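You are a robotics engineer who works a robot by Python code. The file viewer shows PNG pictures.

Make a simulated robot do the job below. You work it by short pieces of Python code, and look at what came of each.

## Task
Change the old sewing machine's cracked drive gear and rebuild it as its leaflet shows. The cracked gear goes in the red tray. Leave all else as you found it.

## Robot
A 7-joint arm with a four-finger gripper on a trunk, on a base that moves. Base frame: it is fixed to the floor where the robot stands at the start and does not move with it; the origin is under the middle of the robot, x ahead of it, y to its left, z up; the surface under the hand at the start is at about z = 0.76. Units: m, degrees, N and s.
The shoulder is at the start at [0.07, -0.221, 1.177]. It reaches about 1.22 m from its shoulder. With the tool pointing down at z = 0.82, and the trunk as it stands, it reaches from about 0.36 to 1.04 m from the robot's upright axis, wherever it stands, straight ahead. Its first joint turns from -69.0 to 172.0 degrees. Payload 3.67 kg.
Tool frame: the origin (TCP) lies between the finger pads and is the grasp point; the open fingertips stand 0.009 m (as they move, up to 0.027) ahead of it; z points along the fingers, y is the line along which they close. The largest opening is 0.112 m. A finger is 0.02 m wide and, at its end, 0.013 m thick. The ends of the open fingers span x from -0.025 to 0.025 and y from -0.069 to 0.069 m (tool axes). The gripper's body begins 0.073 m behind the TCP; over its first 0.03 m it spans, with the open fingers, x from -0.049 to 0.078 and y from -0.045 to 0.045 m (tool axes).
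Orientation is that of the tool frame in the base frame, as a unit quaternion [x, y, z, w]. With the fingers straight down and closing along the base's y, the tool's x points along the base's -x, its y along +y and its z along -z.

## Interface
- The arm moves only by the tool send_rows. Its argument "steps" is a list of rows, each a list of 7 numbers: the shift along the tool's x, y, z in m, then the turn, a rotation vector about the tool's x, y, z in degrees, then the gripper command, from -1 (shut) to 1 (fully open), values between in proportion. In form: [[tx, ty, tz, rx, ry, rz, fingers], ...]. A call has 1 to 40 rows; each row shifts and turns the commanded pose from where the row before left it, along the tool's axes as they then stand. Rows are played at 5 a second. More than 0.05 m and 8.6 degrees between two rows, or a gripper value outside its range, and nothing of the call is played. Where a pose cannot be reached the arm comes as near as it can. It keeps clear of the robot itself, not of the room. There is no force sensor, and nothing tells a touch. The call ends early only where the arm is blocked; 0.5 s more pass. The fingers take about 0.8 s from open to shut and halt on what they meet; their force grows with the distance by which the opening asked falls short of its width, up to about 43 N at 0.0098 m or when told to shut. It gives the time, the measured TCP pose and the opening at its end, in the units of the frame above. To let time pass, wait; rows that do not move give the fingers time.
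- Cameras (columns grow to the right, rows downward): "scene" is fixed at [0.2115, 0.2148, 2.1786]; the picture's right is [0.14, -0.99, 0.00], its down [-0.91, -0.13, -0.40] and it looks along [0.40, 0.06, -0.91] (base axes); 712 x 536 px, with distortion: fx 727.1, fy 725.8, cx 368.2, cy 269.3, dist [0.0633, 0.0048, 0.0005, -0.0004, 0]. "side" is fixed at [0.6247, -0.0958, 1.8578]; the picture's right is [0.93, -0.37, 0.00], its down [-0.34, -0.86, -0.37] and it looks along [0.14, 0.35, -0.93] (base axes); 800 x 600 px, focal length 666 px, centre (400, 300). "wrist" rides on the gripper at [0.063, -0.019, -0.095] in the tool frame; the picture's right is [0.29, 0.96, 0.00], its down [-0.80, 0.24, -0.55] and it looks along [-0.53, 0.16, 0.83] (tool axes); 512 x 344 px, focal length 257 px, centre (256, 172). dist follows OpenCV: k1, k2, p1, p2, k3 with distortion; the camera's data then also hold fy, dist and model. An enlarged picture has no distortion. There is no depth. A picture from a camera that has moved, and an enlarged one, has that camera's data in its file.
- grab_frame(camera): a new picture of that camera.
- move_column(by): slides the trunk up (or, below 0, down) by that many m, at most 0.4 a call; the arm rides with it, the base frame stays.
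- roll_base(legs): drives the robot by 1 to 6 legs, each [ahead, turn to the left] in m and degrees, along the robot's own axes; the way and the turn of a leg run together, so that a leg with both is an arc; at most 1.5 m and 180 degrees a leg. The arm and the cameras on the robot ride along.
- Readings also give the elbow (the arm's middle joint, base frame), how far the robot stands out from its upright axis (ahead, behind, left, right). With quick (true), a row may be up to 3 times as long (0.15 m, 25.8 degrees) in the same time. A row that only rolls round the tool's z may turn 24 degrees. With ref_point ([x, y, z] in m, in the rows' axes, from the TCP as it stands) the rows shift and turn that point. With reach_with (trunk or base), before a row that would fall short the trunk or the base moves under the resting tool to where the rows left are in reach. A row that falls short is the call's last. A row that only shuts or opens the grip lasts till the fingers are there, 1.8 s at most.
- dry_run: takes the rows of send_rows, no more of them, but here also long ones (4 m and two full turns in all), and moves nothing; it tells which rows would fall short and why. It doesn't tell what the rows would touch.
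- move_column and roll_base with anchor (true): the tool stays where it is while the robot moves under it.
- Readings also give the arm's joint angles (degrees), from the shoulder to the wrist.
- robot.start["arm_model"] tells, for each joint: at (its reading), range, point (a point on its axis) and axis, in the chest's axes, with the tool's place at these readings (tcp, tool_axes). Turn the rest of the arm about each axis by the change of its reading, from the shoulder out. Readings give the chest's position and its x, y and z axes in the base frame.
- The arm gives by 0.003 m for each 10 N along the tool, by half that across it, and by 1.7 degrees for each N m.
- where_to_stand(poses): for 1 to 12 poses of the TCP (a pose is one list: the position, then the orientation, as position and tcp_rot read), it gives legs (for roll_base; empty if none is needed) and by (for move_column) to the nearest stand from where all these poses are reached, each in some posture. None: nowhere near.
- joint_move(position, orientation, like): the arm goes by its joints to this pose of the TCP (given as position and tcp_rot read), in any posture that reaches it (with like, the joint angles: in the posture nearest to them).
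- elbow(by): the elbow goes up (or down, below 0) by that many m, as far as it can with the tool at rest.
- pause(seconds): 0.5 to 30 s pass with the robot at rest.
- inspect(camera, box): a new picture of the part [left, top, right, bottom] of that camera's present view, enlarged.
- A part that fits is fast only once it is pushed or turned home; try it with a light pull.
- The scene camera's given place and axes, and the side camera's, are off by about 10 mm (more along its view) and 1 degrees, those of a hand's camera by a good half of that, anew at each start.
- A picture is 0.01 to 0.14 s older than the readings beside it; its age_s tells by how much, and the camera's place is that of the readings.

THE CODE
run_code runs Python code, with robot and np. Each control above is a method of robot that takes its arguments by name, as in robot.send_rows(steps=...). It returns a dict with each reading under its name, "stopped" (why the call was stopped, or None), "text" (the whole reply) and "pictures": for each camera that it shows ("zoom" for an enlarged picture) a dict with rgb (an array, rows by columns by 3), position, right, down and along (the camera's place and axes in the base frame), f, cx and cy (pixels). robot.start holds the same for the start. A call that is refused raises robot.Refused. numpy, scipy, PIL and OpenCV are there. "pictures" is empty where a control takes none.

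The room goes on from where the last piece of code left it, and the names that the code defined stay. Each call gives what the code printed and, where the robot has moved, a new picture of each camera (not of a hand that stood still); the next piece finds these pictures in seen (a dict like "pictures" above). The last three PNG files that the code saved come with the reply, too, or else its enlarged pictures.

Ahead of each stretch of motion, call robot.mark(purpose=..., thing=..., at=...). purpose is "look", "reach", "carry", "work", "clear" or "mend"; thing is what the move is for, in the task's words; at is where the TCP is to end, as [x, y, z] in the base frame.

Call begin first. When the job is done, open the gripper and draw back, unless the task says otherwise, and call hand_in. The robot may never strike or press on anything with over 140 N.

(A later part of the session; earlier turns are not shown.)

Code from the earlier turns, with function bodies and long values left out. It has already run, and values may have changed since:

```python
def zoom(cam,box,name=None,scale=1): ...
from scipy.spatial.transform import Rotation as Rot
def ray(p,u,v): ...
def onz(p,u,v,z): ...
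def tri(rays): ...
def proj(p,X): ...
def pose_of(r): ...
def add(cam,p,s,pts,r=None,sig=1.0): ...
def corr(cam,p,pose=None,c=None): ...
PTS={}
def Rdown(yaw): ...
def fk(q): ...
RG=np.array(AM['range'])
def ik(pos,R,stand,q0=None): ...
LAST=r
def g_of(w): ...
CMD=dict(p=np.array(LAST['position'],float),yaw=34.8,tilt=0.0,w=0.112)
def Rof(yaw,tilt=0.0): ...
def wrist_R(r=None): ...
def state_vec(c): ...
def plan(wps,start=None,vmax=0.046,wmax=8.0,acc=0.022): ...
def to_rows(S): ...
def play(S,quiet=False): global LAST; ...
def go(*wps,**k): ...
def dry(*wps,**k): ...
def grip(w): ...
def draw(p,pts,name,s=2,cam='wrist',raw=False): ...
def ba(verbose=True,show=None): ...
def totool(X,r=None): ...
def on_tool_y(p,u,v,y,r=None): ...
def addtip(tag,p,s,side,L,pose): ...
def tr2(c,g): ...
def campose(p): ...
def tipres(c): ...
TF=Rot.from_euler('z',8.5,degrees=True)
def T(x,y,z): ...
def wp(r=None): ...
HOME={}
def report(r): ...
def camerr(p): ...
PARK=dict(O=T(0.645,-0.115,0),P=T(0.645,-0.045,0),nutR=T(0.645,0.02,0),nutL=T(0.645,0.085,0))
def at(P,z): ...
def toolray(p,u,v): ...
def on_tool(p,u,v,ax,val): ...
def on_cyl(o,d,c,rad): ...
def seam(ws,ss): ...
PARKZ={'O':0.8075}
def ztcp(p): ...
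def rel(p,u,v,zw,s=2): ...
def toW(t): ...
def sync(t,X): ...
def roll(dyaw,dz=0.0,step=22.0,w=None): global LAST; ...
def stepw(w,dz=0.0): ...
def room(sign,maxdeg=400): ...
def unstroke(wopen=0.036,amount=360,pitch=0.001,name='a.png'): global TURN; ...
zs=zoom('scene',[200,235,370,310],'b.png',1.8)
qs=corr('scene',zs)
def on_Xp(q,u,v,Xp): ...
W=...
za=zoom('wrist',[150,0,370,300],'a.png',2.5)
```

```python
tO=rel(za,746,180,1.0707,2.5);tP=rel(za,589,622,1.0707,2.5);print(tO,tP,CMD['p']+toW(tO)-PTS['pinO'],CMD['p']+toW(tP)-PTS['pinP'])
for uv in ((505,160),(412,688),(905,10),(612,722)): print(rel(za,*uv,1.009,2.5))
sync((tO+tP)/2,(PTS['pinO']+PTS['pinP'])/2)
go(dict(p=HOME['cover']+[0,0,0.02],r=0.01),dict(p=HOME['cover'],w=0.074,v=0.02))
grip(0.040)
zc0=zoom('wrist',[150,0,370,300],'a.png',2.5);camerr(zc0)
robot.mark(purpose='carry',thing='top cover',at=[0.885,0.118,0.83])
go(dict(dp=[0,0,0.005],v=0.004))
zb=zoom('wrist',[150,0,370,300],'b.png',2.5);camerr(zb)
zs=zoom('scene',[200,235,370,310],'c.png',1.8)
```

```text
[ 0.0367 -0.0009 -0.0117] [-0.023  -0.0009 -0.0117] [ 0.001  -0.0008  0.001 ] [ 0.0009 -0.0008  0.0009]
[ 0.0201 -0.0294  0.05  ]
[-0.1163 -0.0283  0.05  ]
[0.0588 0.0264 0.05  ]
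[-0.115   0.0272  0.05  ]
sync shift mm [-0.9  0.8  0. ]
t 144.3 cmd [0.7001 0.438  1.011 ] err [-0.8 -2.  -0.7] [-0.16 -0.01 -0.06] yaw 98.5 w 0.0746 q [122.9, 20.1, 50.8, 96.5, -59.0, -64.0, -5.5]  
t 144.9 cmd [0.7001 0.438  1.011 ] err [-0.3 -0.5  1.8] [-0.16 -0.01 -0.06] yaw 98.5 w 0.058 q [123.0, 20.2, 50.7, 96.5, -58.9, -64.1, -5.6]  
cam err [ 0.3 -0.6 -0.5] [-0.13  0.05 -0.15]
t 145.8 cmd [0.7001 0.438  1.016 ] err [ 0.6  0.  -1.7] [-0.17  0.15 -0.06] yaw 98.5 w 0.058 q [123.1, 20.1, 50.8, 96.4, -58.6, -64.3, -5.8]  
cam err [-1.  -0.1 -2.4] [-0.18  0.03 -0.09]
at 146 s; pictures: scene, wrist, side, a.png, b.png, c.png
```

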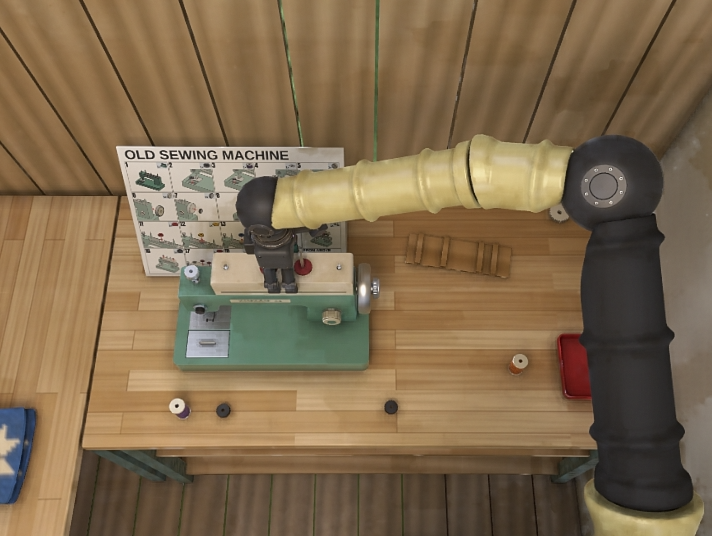

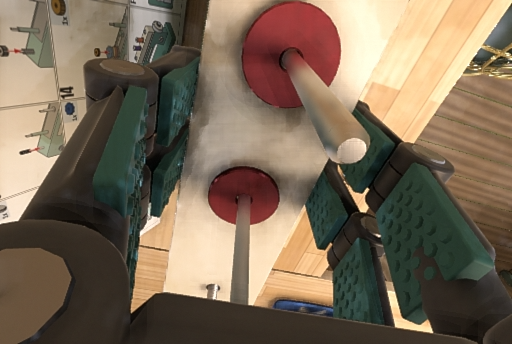

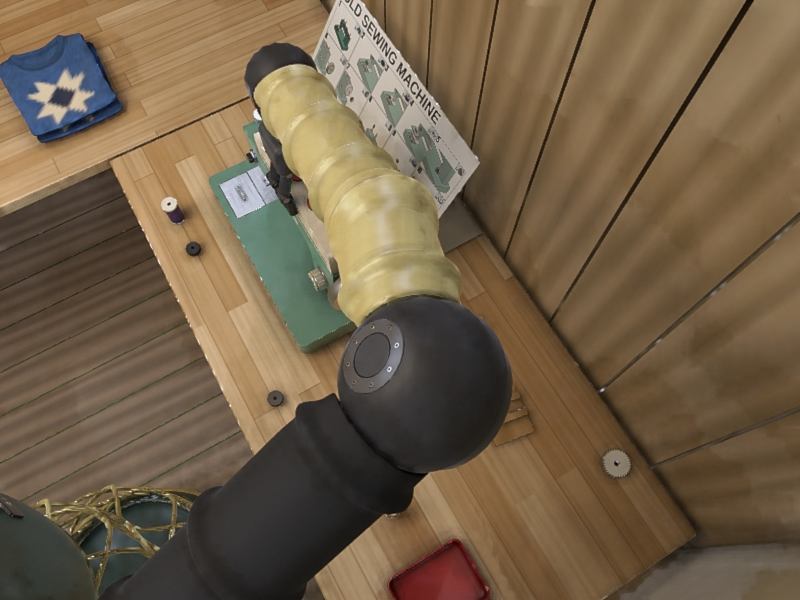

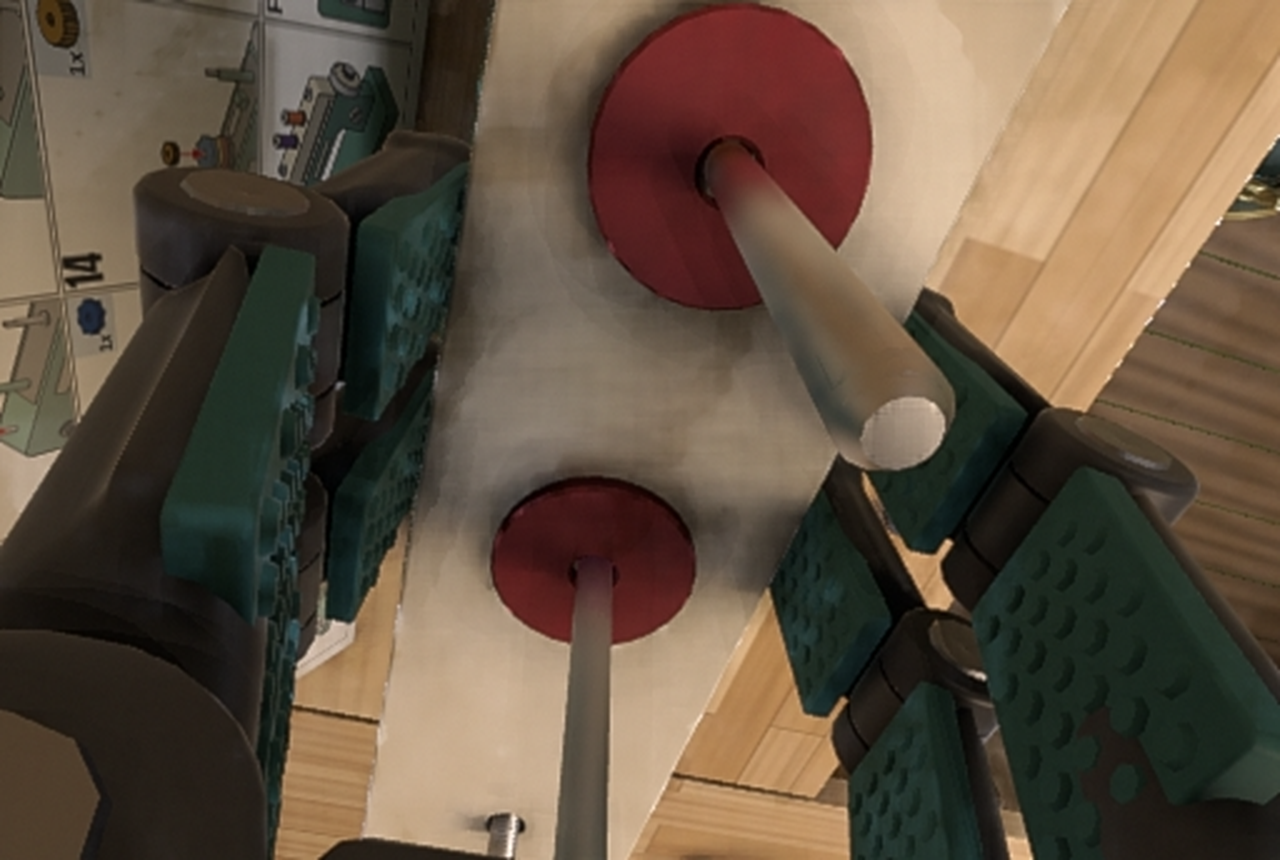

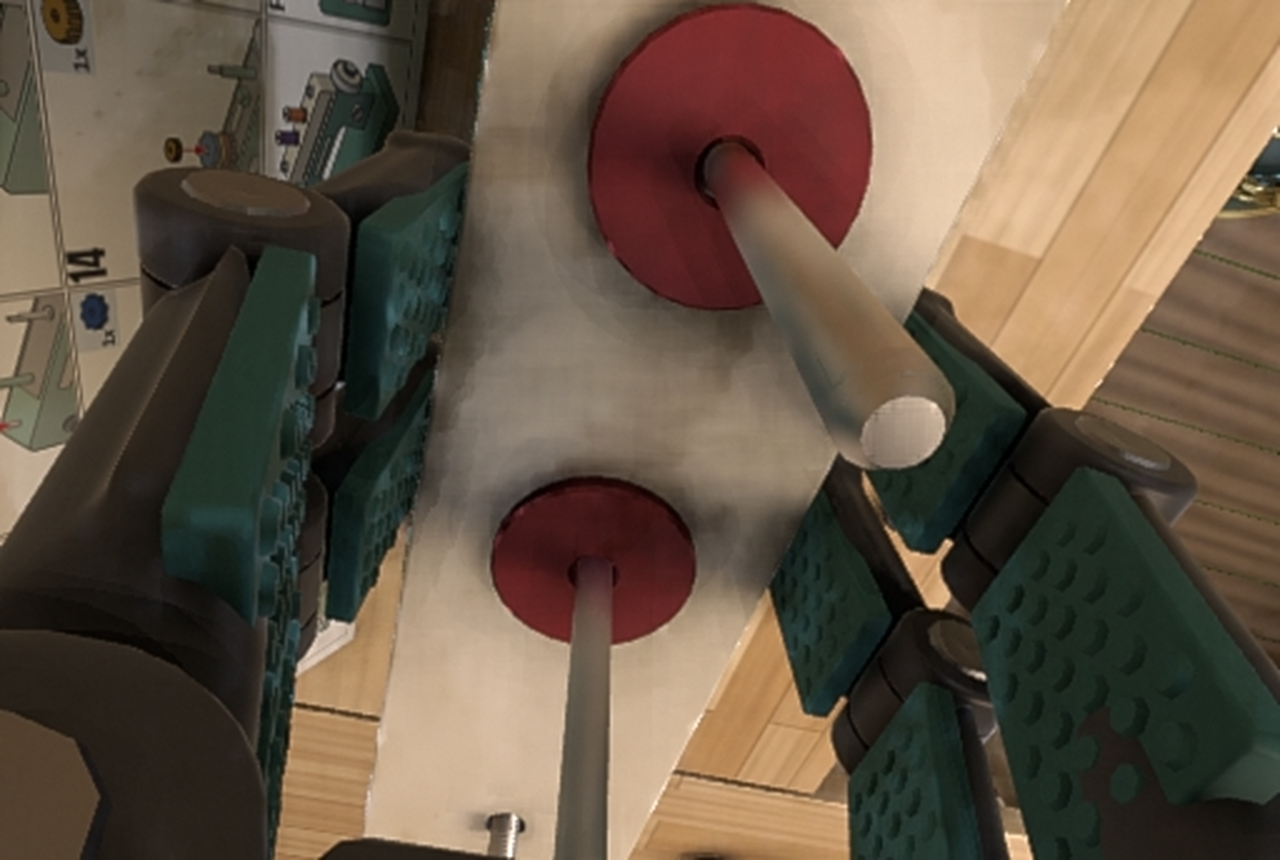

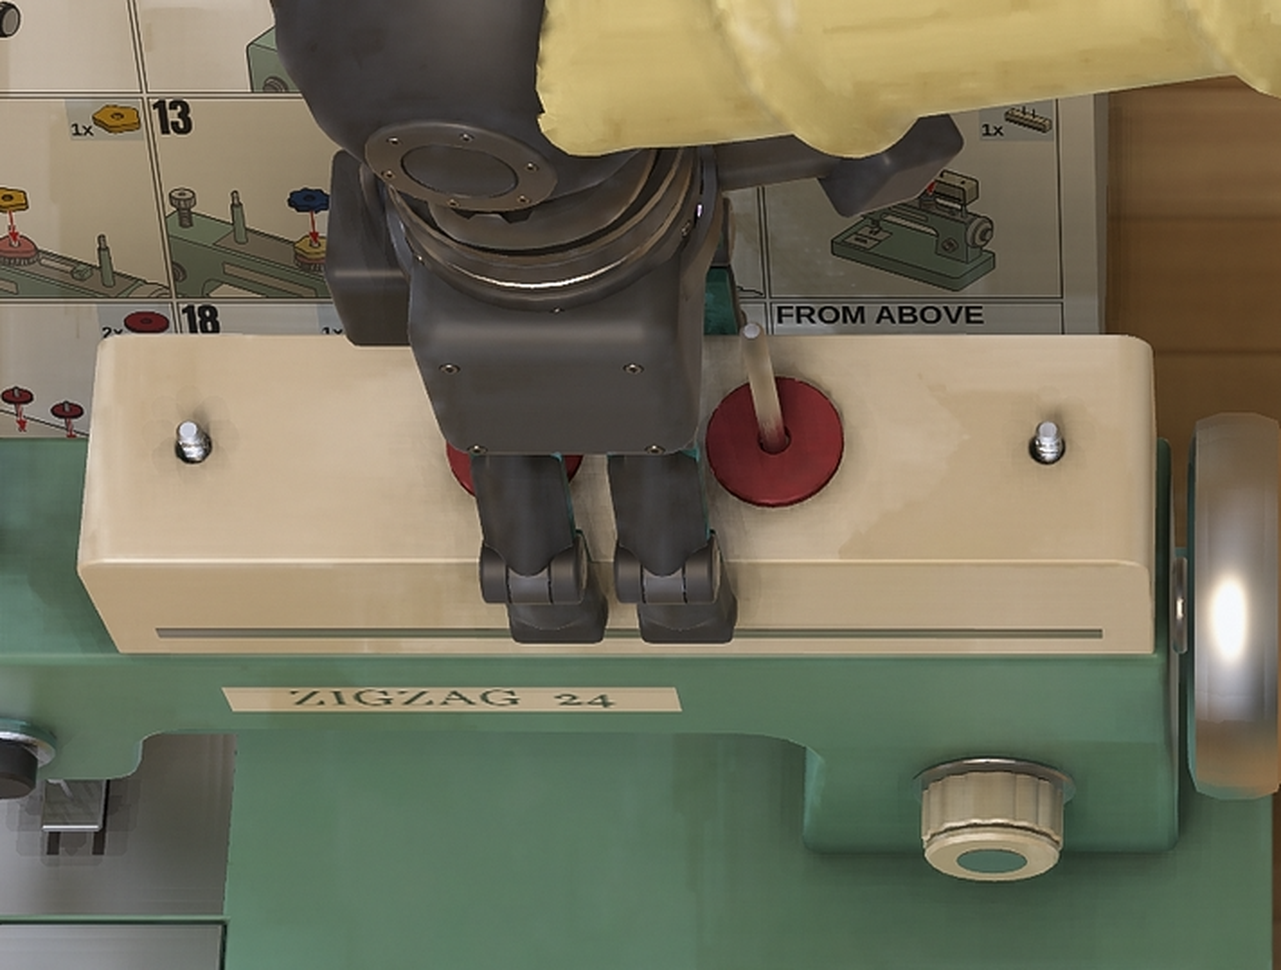

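```python
PARK['cover']=T(0.755,-0.02,0)
robot.mark(purpose='carry',thing='top cover',at=list(at(PARK['cover'],0.818)))
W=[dict(z=1.03,v=0.01),dict(z=1.085,v=0.025),dict(z=1.112,r=0.025),dict(p=at(PARK['cover'],1.10),r=0.075),dict(p=at(PARK['cover'],0.832))]
dry(*W)
go(*W)
za=zoom('wrist',[150,0,370,300],'a.png',2.5);camerr(za)
zs=zoom('scene',[215,240,355,310],'b.png',1.8)
zd=zoom('side',[250,120,380,280],'c.png',1.5)
```

```text
19 rows
every row is in reach
t 148.5 cmd [0.7497 0.0918 0.832 ] err [-13.8 123.7 271.8] [-0.16 -0.01  0.01] yaw 98.5 w 0.058 q [138.2, 44.1, 45.9, 113.6, -61.7, -72.8, -11.8] STOP stopped in row 12: the arm was blocked; the commanded pose is now the measured one
clock: 148.5
position: [0.7359, 0.2155, 1.1038]
tcp_rot: [0.758, -0.653, 0.001, 0.001]
gripper_width: 0.058
joint angles: [138.2, 44.1, 45.9, 113.6, -61.7, -72.8, -11.8]
elbow: [0.6742, -0.2454, 1.4558]
joints allow a turn about the tool's z of: [250.0, -160.0]
trunk travel left (down, up): [-0.625, 0.215]
robot x, y, heading: [0.0624, 0.0192, 34.7]
stands out: [0.725, 0.28, 0.3, 0.661]
chest position: [0.0662, 0.0203, 1.1772]
chest axes: [[0.822, 0.5695, -0.0009], [-0.5695, 0.822, -0.0001], [0.0007, 0.0006, 1.0]]
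stopped in row 12: the arm was blocked; the commanded pose is now the measured one
Traceback (most recent call last):
  File "code51", line 5, in <module>
    go(*W)
    ~~^^^^
  File "code10", line 66, in go
    def go(*wps,**k): return play(plan(list(wps),**k))
                             ~~~~^^^^^^^^^^^^^^^^^^^^^
  File "code10", line 64, in play
    print(r['text']);raise RuntimeError('stopped')
                     ^^^^^^^^^^^^^^^^^^^^^^^^^^^^^
RuntimeError: stopped
at 148 s; pictures: scene, wrist, side
```

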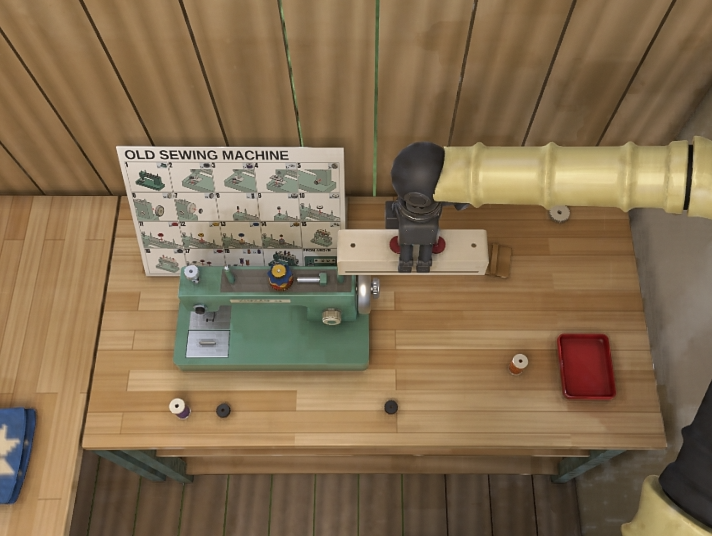

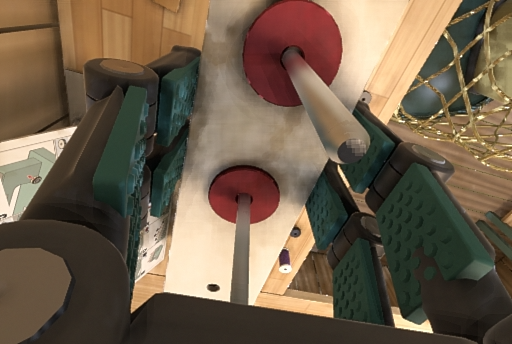

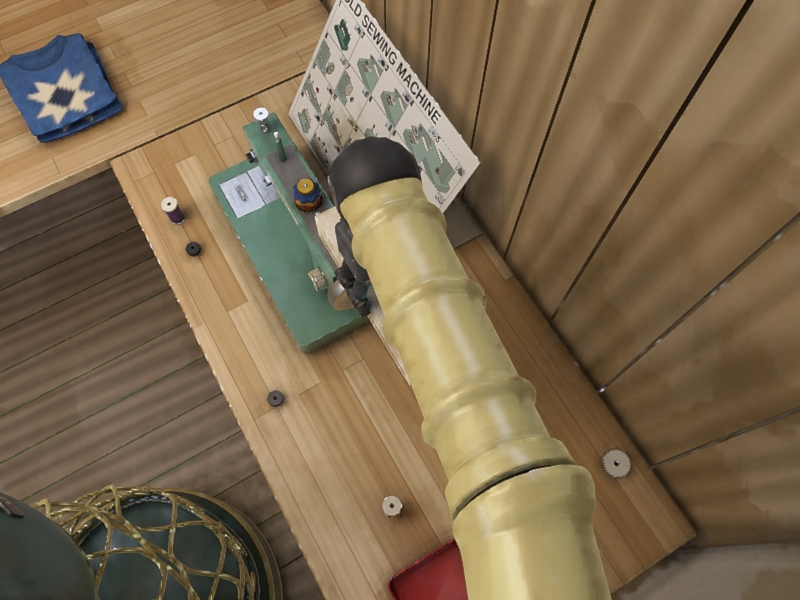

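```python
CMD['p']=np.array(LAST['position'],float);CMD['w']=0.040
print(TF.inv().apply(LAST['elbow']))
def chest(r):
    return np.array([0.0654,0.0190,r['chest position'][2]]),Rot.from_euler('z',34.75,degrees=True)
def jac(q):
    p,M,_=fk(q);J=np.zeros((6,7))
    for i in range(7):
        d=np.array(q,float);d[i]+=0.01;p2,M2,_=fk(d)
        J[:3,i]=(p2-p)/np.radians(0.01);J[3:,i]=Rot.from_matrix(M2@M.T).as_rotvec()/np.radians(0.01)
    return p,M,J
def simq(S,q0,r=None,Wt=np.ones(7),k=0.0,qr=None):
    c,B=chest(r or LAST);q=np.array(q0,float);out=[]
    for s in S:
        pt=B.inv().apply(s[:3]-c);Rt=B.inv()*Rof(s[3],s[4])
        for it in range(4):
            p,M,J=jac(q);e=np.r_[pt-p,(Rt*Rot.from_matrix(M).inv()).as_rotvec()]
            Jw=J*Wt;Jp=(Wt[:,None])*np.linalg.pinv(Jw,1e-4)
            dq=Jp@e
            if k and it<2:dq+=(np.eye(7)-Jp@J)@(k*np.radians(qr-q))
            q=np.clip(q+np.degrees(dq),RG[:,0],RG[:,1])
        out.append(np.r_[q,TF.inv().apply(B.apply(fk(q)[2][3])+c)])
    return np.array(out)
def line(a,b,n=15): return np.linspace(np.r_[a,0,0],np.r_[b,0,0],n)
tests=[([138.5,-15.9,15,83.9,1.6,-52,155.2],[.6856,.5355,1.0385,-100],[.6856,.5355,1.0385,80],[123.8,8,48.5,83.8,-48.6,-64.6,7.7]),
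([105.3,17.3,77,83.7,-74.6,-83.7,-172.3],[.6856,.5355,1.04,271],[.6856,.5355,1.04,-90],[134.8,-6.7,26.1,83.6,-17.3,-53.9,158.8]),
([123.1,20.1,50.8,96.4,-58.6,-64.3,-5.8],[.7001,.438,1.016,98.5],[.7359,.2155,1.1038,98.5],[138.2,44.1,45.9,113.6,-61.7,-72.8,-11.8]),
([140.3,9.3,29,99.4,-31.9,-52.2,-24.7],[.7054,.4026,1.062,98.5],[.6549,-.0184,.835,98.5],[139.4,14.4,-14.9,137,-72,-.9,-12.4])]
for q0,a,b,q1 in tests: print(np.round(simq(line(a,b),q0)[-1],2),'\n   real',q1)
zs=zoom('scene',[215,240,355,310],'b.png',1.8)
zd=zoom('side',[260,140,360,230],'c.png',1.5)
```

```text
[ 0.6305 -0.3424  1.4558]
[123.26   8.4   49.12  83.63 -49.08 -64.93   8.14   0.65  -0.     1.44] 
   real [123.8, 8, 48.5, 83.8, -48.6, -64.6, 7.7]
[132.99  -3.18  30.5   83.61 -24.32 -55.26 163.08   0.57   0.06   1.51] 
   real [134.8, -6.7, 26.1, 83.6, -17.3, -53.9, 158.8]
[138.74  43.64  44.9  113.36 -61.11 -72.02 -12.43   0.63  -0.34   1.46] 
   real [138.2, 44.1, 45.9, 113.6, -61.7, -72.8, -11.8]
[139.59  14.47 -14.84 136.97 -61.61  -1.15 -22.74   0.6   -0.13   1.54] 
   real [139.4, 14.4, -14.9, 137, -72, -0.9, -12.4]
at 148 s; pictures: b.png, c.png
```

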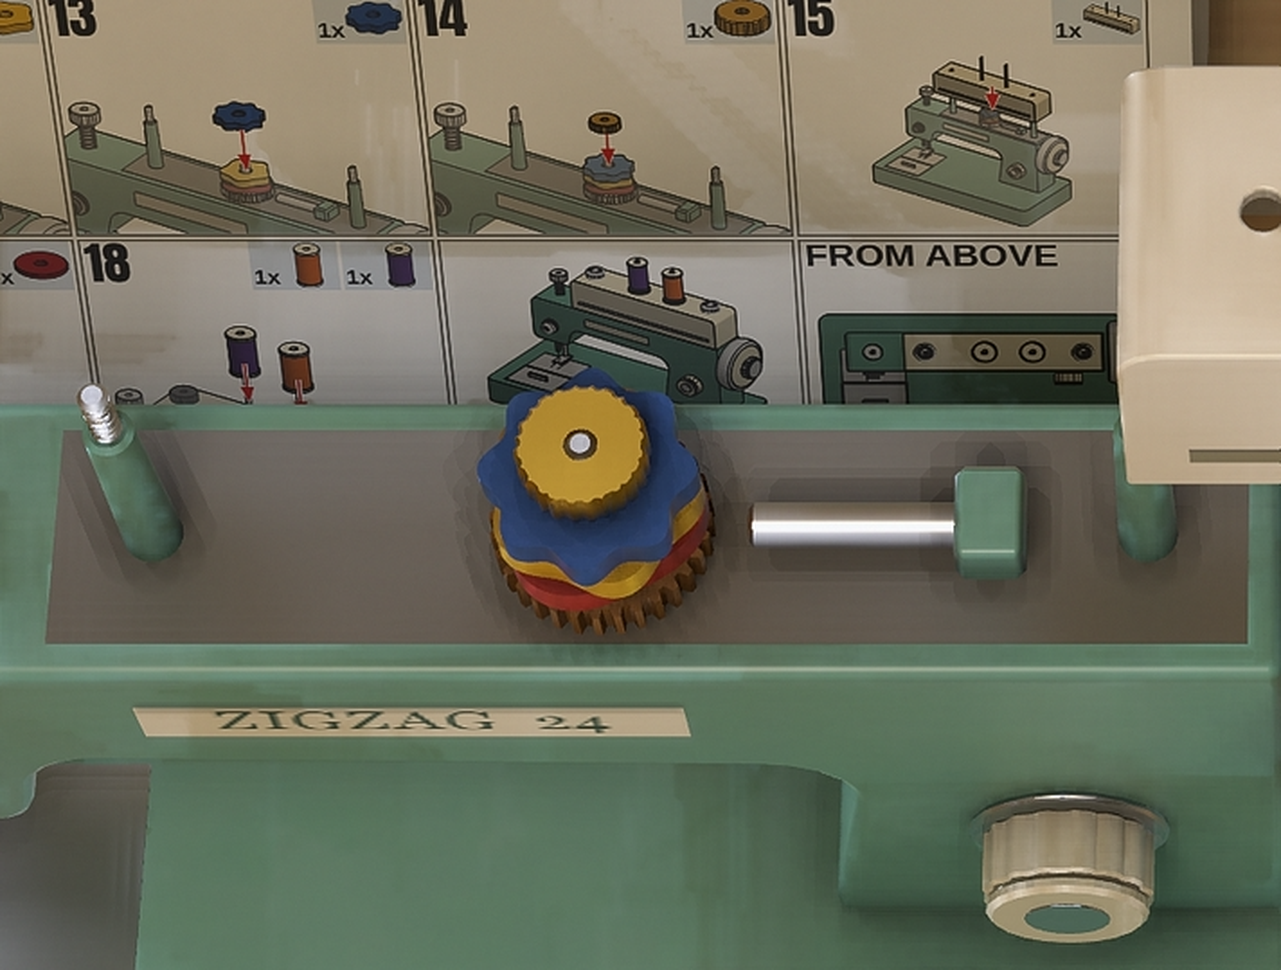

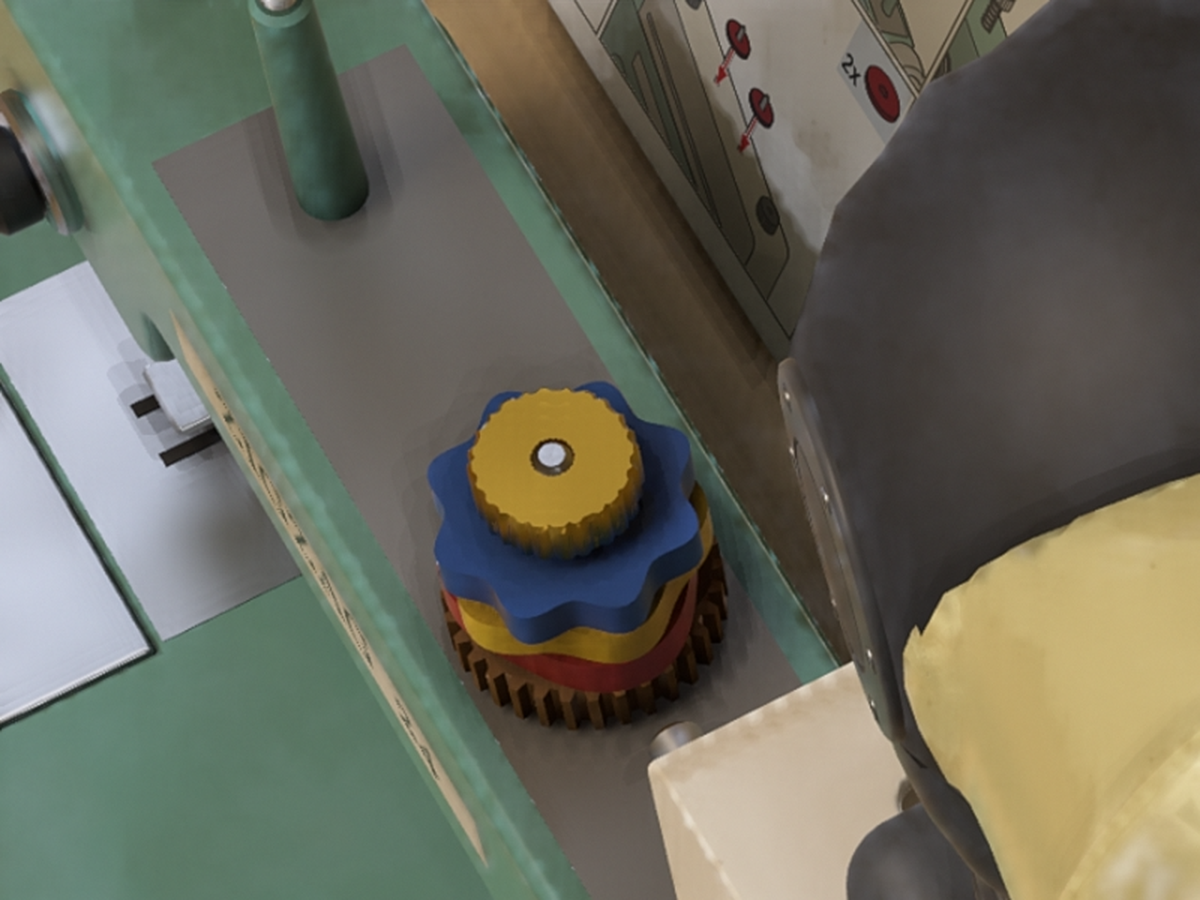

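```python
robot.mark(purpose='mend',thing='elbow away from the wall, top cover in hand',at=list(CMD['p']))
r=robot.elbow(by=0.17);LAST=r;print(r['text']);print(TF.inv().apply(r['elbow']))
def check(S,q0=None):
    o=simq(S[::2] if len(S)>12 else S,q0 if q0 is not None else LAST['joint angles'])
    print('elbow Y min %.3f X max %.3f z min %.3f'%(o[:,8].min(),o[:,7].max(),o[:,9].min()),'q end',np.round(o[-1,:7]),'|J6| min %.0f'%abs(o[:,5]).min())
    return o
def go(*wps,**k):
    S=plan(list(wps),**k);o=check(S)
    assert o[:,8].min()>-0.30 and o[:,7].max()<0.90,'elbow too near a wall'
    return play(S)
W=[dict(p=at(PARK['cover'],1.10),r=0.06),dict(p=at(PARK['cover'],0.832))]
check(plan(W));
```

```text
clock: 150.7
position: [0.7343, 0.2152, 1.1048]
tcp_rot: [0.757, -0.653, 0.001, 0.0]
gripper_width: 0.058
joint angles: [156.2, 15.8, 12.3, 113.7, -26.4, -48.1, -40.3]
elbow: [0.5197, -0.0999, 1.6201]
trunk travel left (down, up): [-0.625, 0.215]
robot x, y, heading: [0.0624, 0.0192, 34.7]
stands out: [0.728, 0.28, 0.3, 0.436]
chest position: [0.067, 0.0188, 1.1759]
chest axes: [[0.8219, 0.5697, -0.0004], [-0.5697, 0.8219, 0.0009], [0.0009, -0.0005, 1.0]]
[ 0.4992 -0.1756  1.6201]
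elbow Y min -0.252 X max 0.632 z min 1.504 q end [136.  18.  -2. 121. -41. -17. -38.] |J6| min 17
at 151 s; pictures: scene, wrist, side
```

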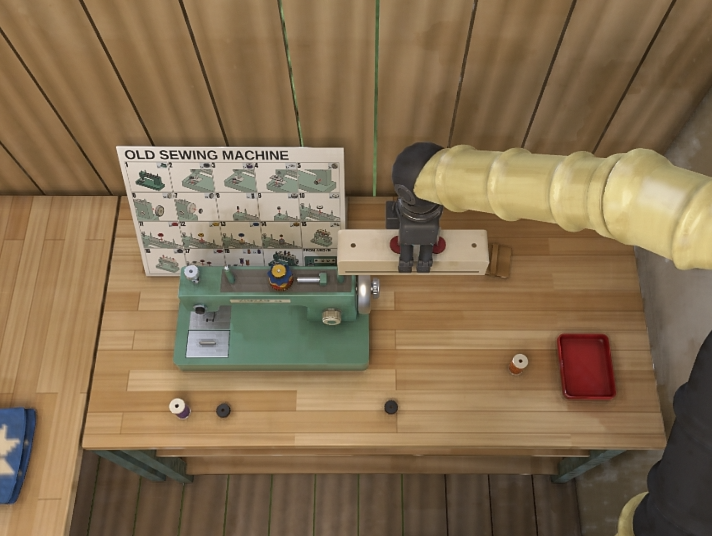

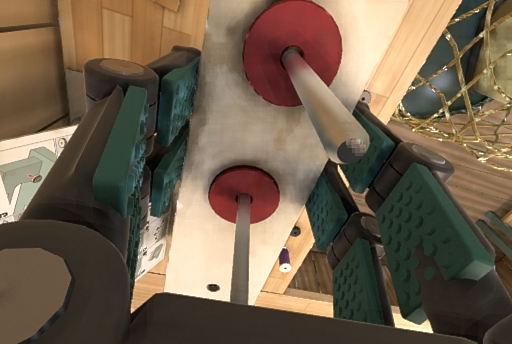

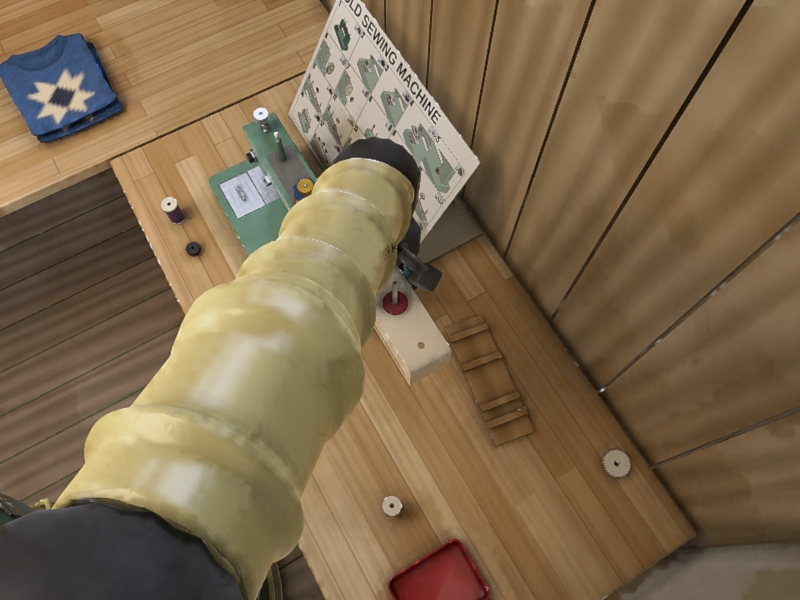

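```python
CMD['p']=(CMD['p']+np.array(LAST['position']))/2
robot.mark(purpose='carry',thing='top cover',at=list(at(PARK['cover'],0.818)))
go(*W)
print(TF.inv().apply(LAST['elbow']))
za=zoom('wrist',[150,0,370,300],'a.png',2.5);camerr(za)
zs=zoom('scene',[385,260,555,340],'b.png',1.8)
zd=zoom('side',[250,120,380,280],'c.png',1.5)
```

```text
elbow Y min -0.252 X max 0.632 z min 1.504 q end [136.  18.  -2. 121. -41. -17. -38.] |J6| min 17
t 153.2 cmd [0.7497 0.0918 0.832 ] err [2.3 1.3 2.9] [-0.07 -0.09 -0.06] yaw 98.5 w 0.058 q [135.8, 17.1, -2.4, 120.9, -39.3, -16.8, -39.6]  
[ 0.6269 -0.1314  1.5077]
cam err [ 0.5 -0.4  1.4] [-0.1  -0.11 -0.2 ]
at 153 s; pictures: scene, wrist, side, a.png, b.png, c.png
```

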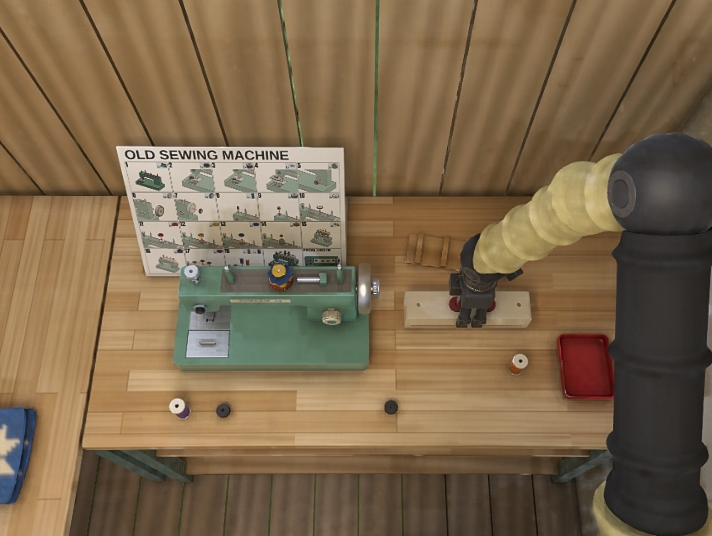

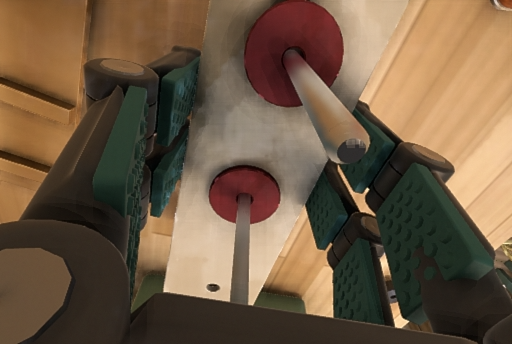

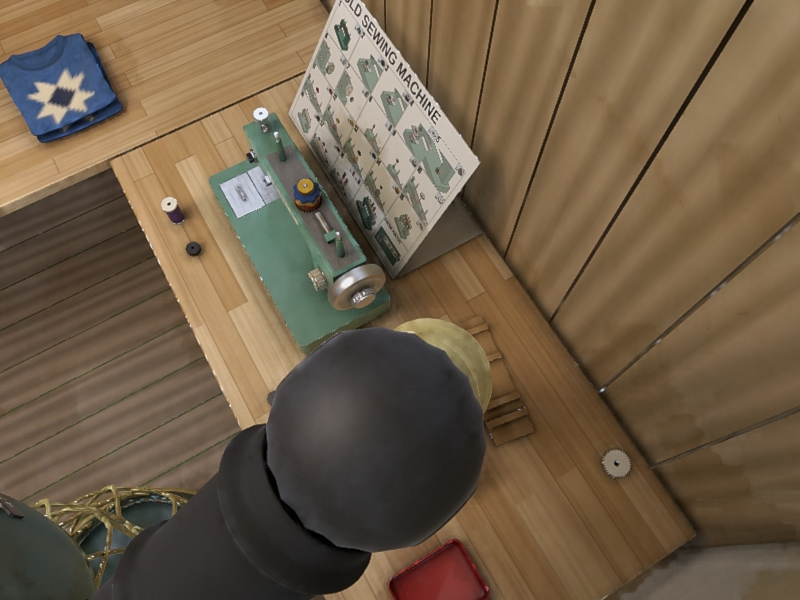

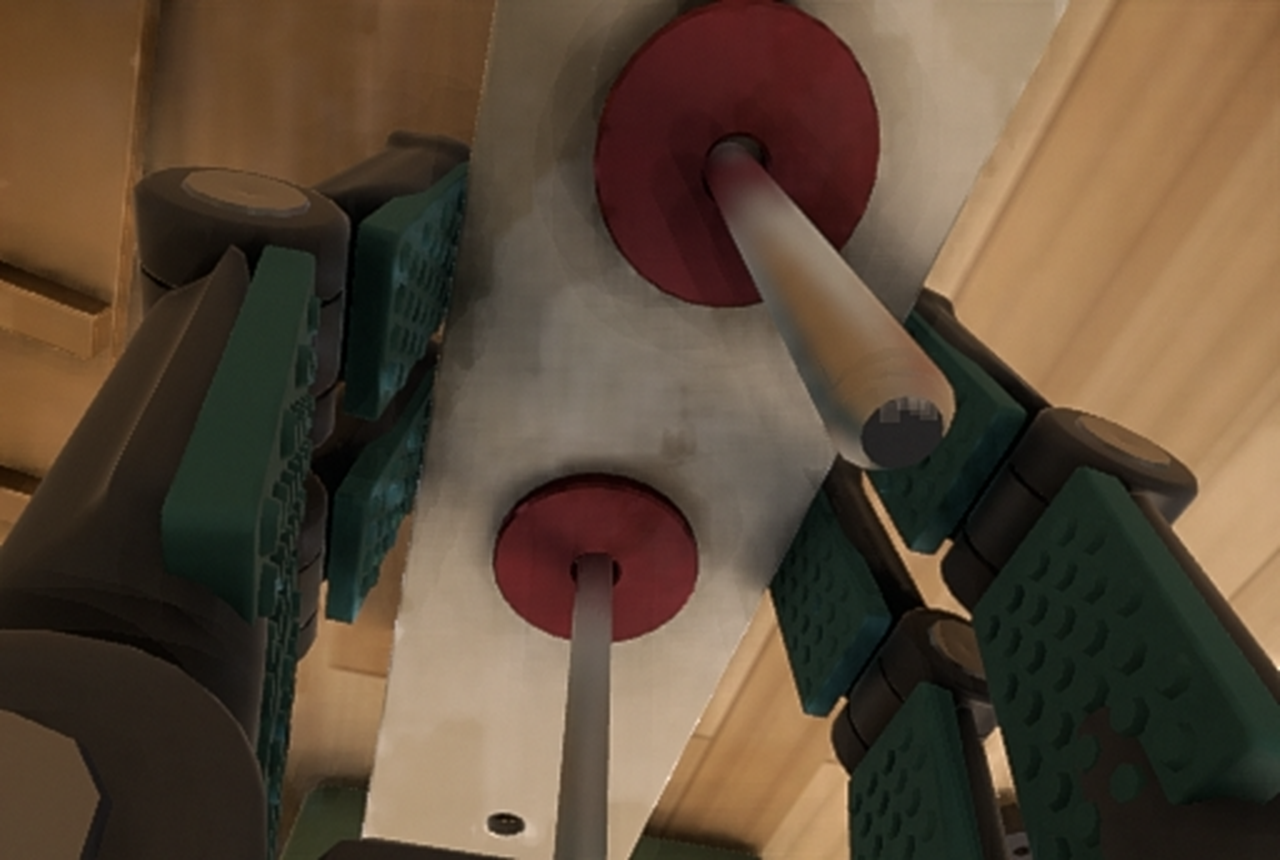

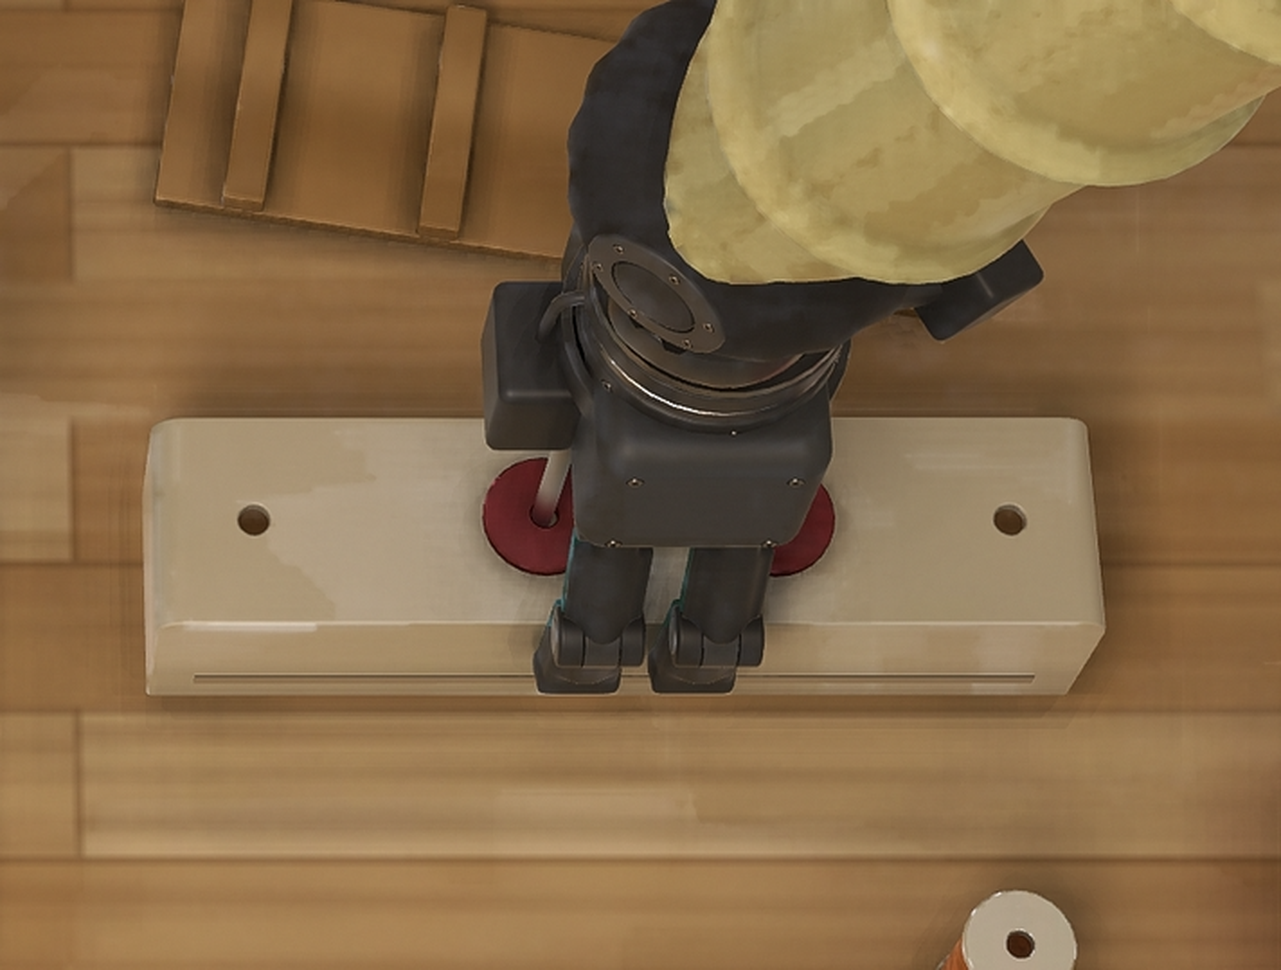

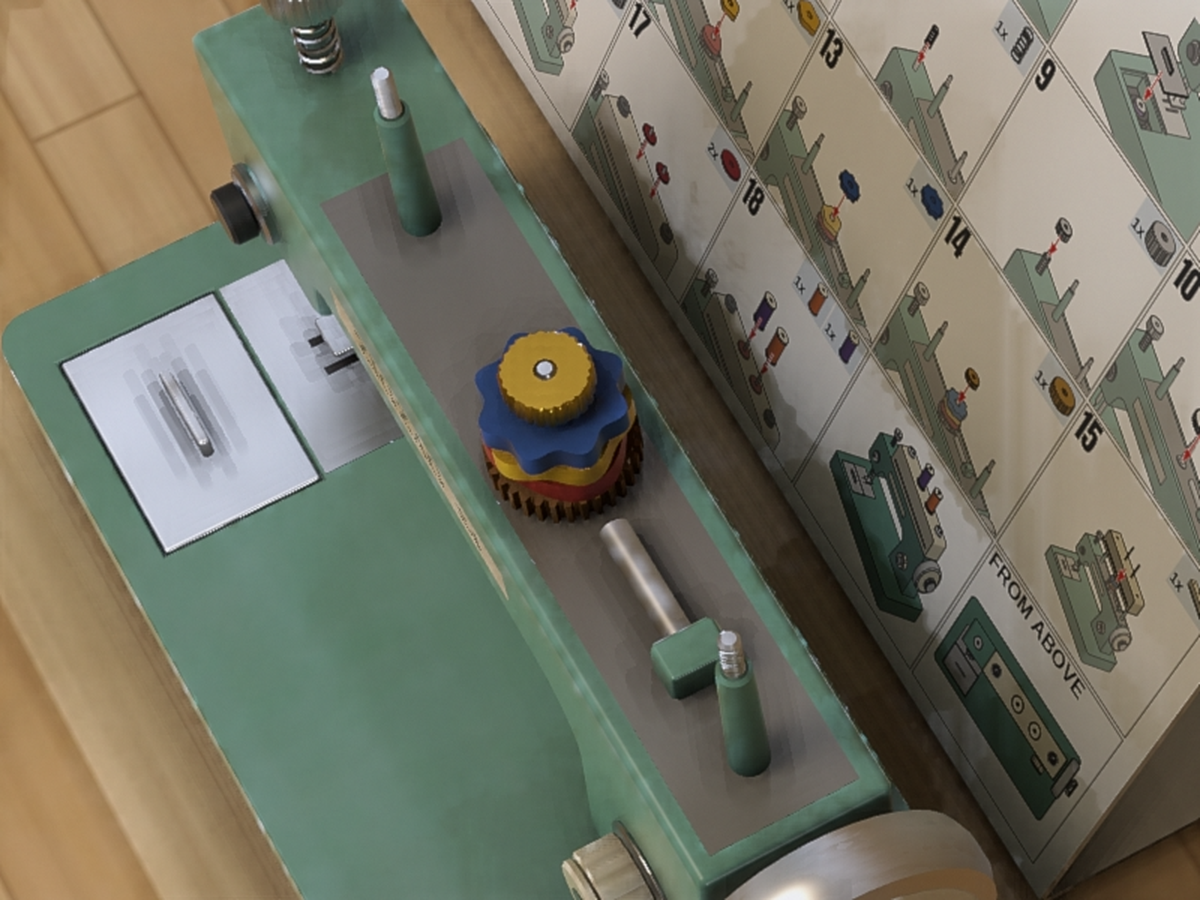

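```python
CMD['p']+=np.array([0.001,0.0004,0.002])
go(dict(z=0.8172,v=0.008))
PARKZ['cover']=0.8172
za=zoom('wrist',[150,0,370,300],'a.png',2.5);camerr(za)
zs=zoom('scene',[215,240,355,310],'b.png',1.8)
zs3=zoom('scene',[255,252,310,298],'c.png',1.6)
```

```text
elbow Y min -0.134 X max 0.640 z min 1.494 q end [134.  17.  -2. 120. -39. -15. -39.] |J6| min 15
t 153.9 cmd [0.7507 0.0922 0.8172] err [-1.2  1.8  4.5] [-0.07 -0.09  0.01] yaw 98.5 w 0.058 q [134.2, 16.7, -2.5, 120.5, -39.4, -15.5, -39.4]  
cam err [-1.6  0.8  4. ] [0.11 0.   0.1 ]
at 154 s; pictures: scene, wrist, side, a.png, b.png, c.png
```

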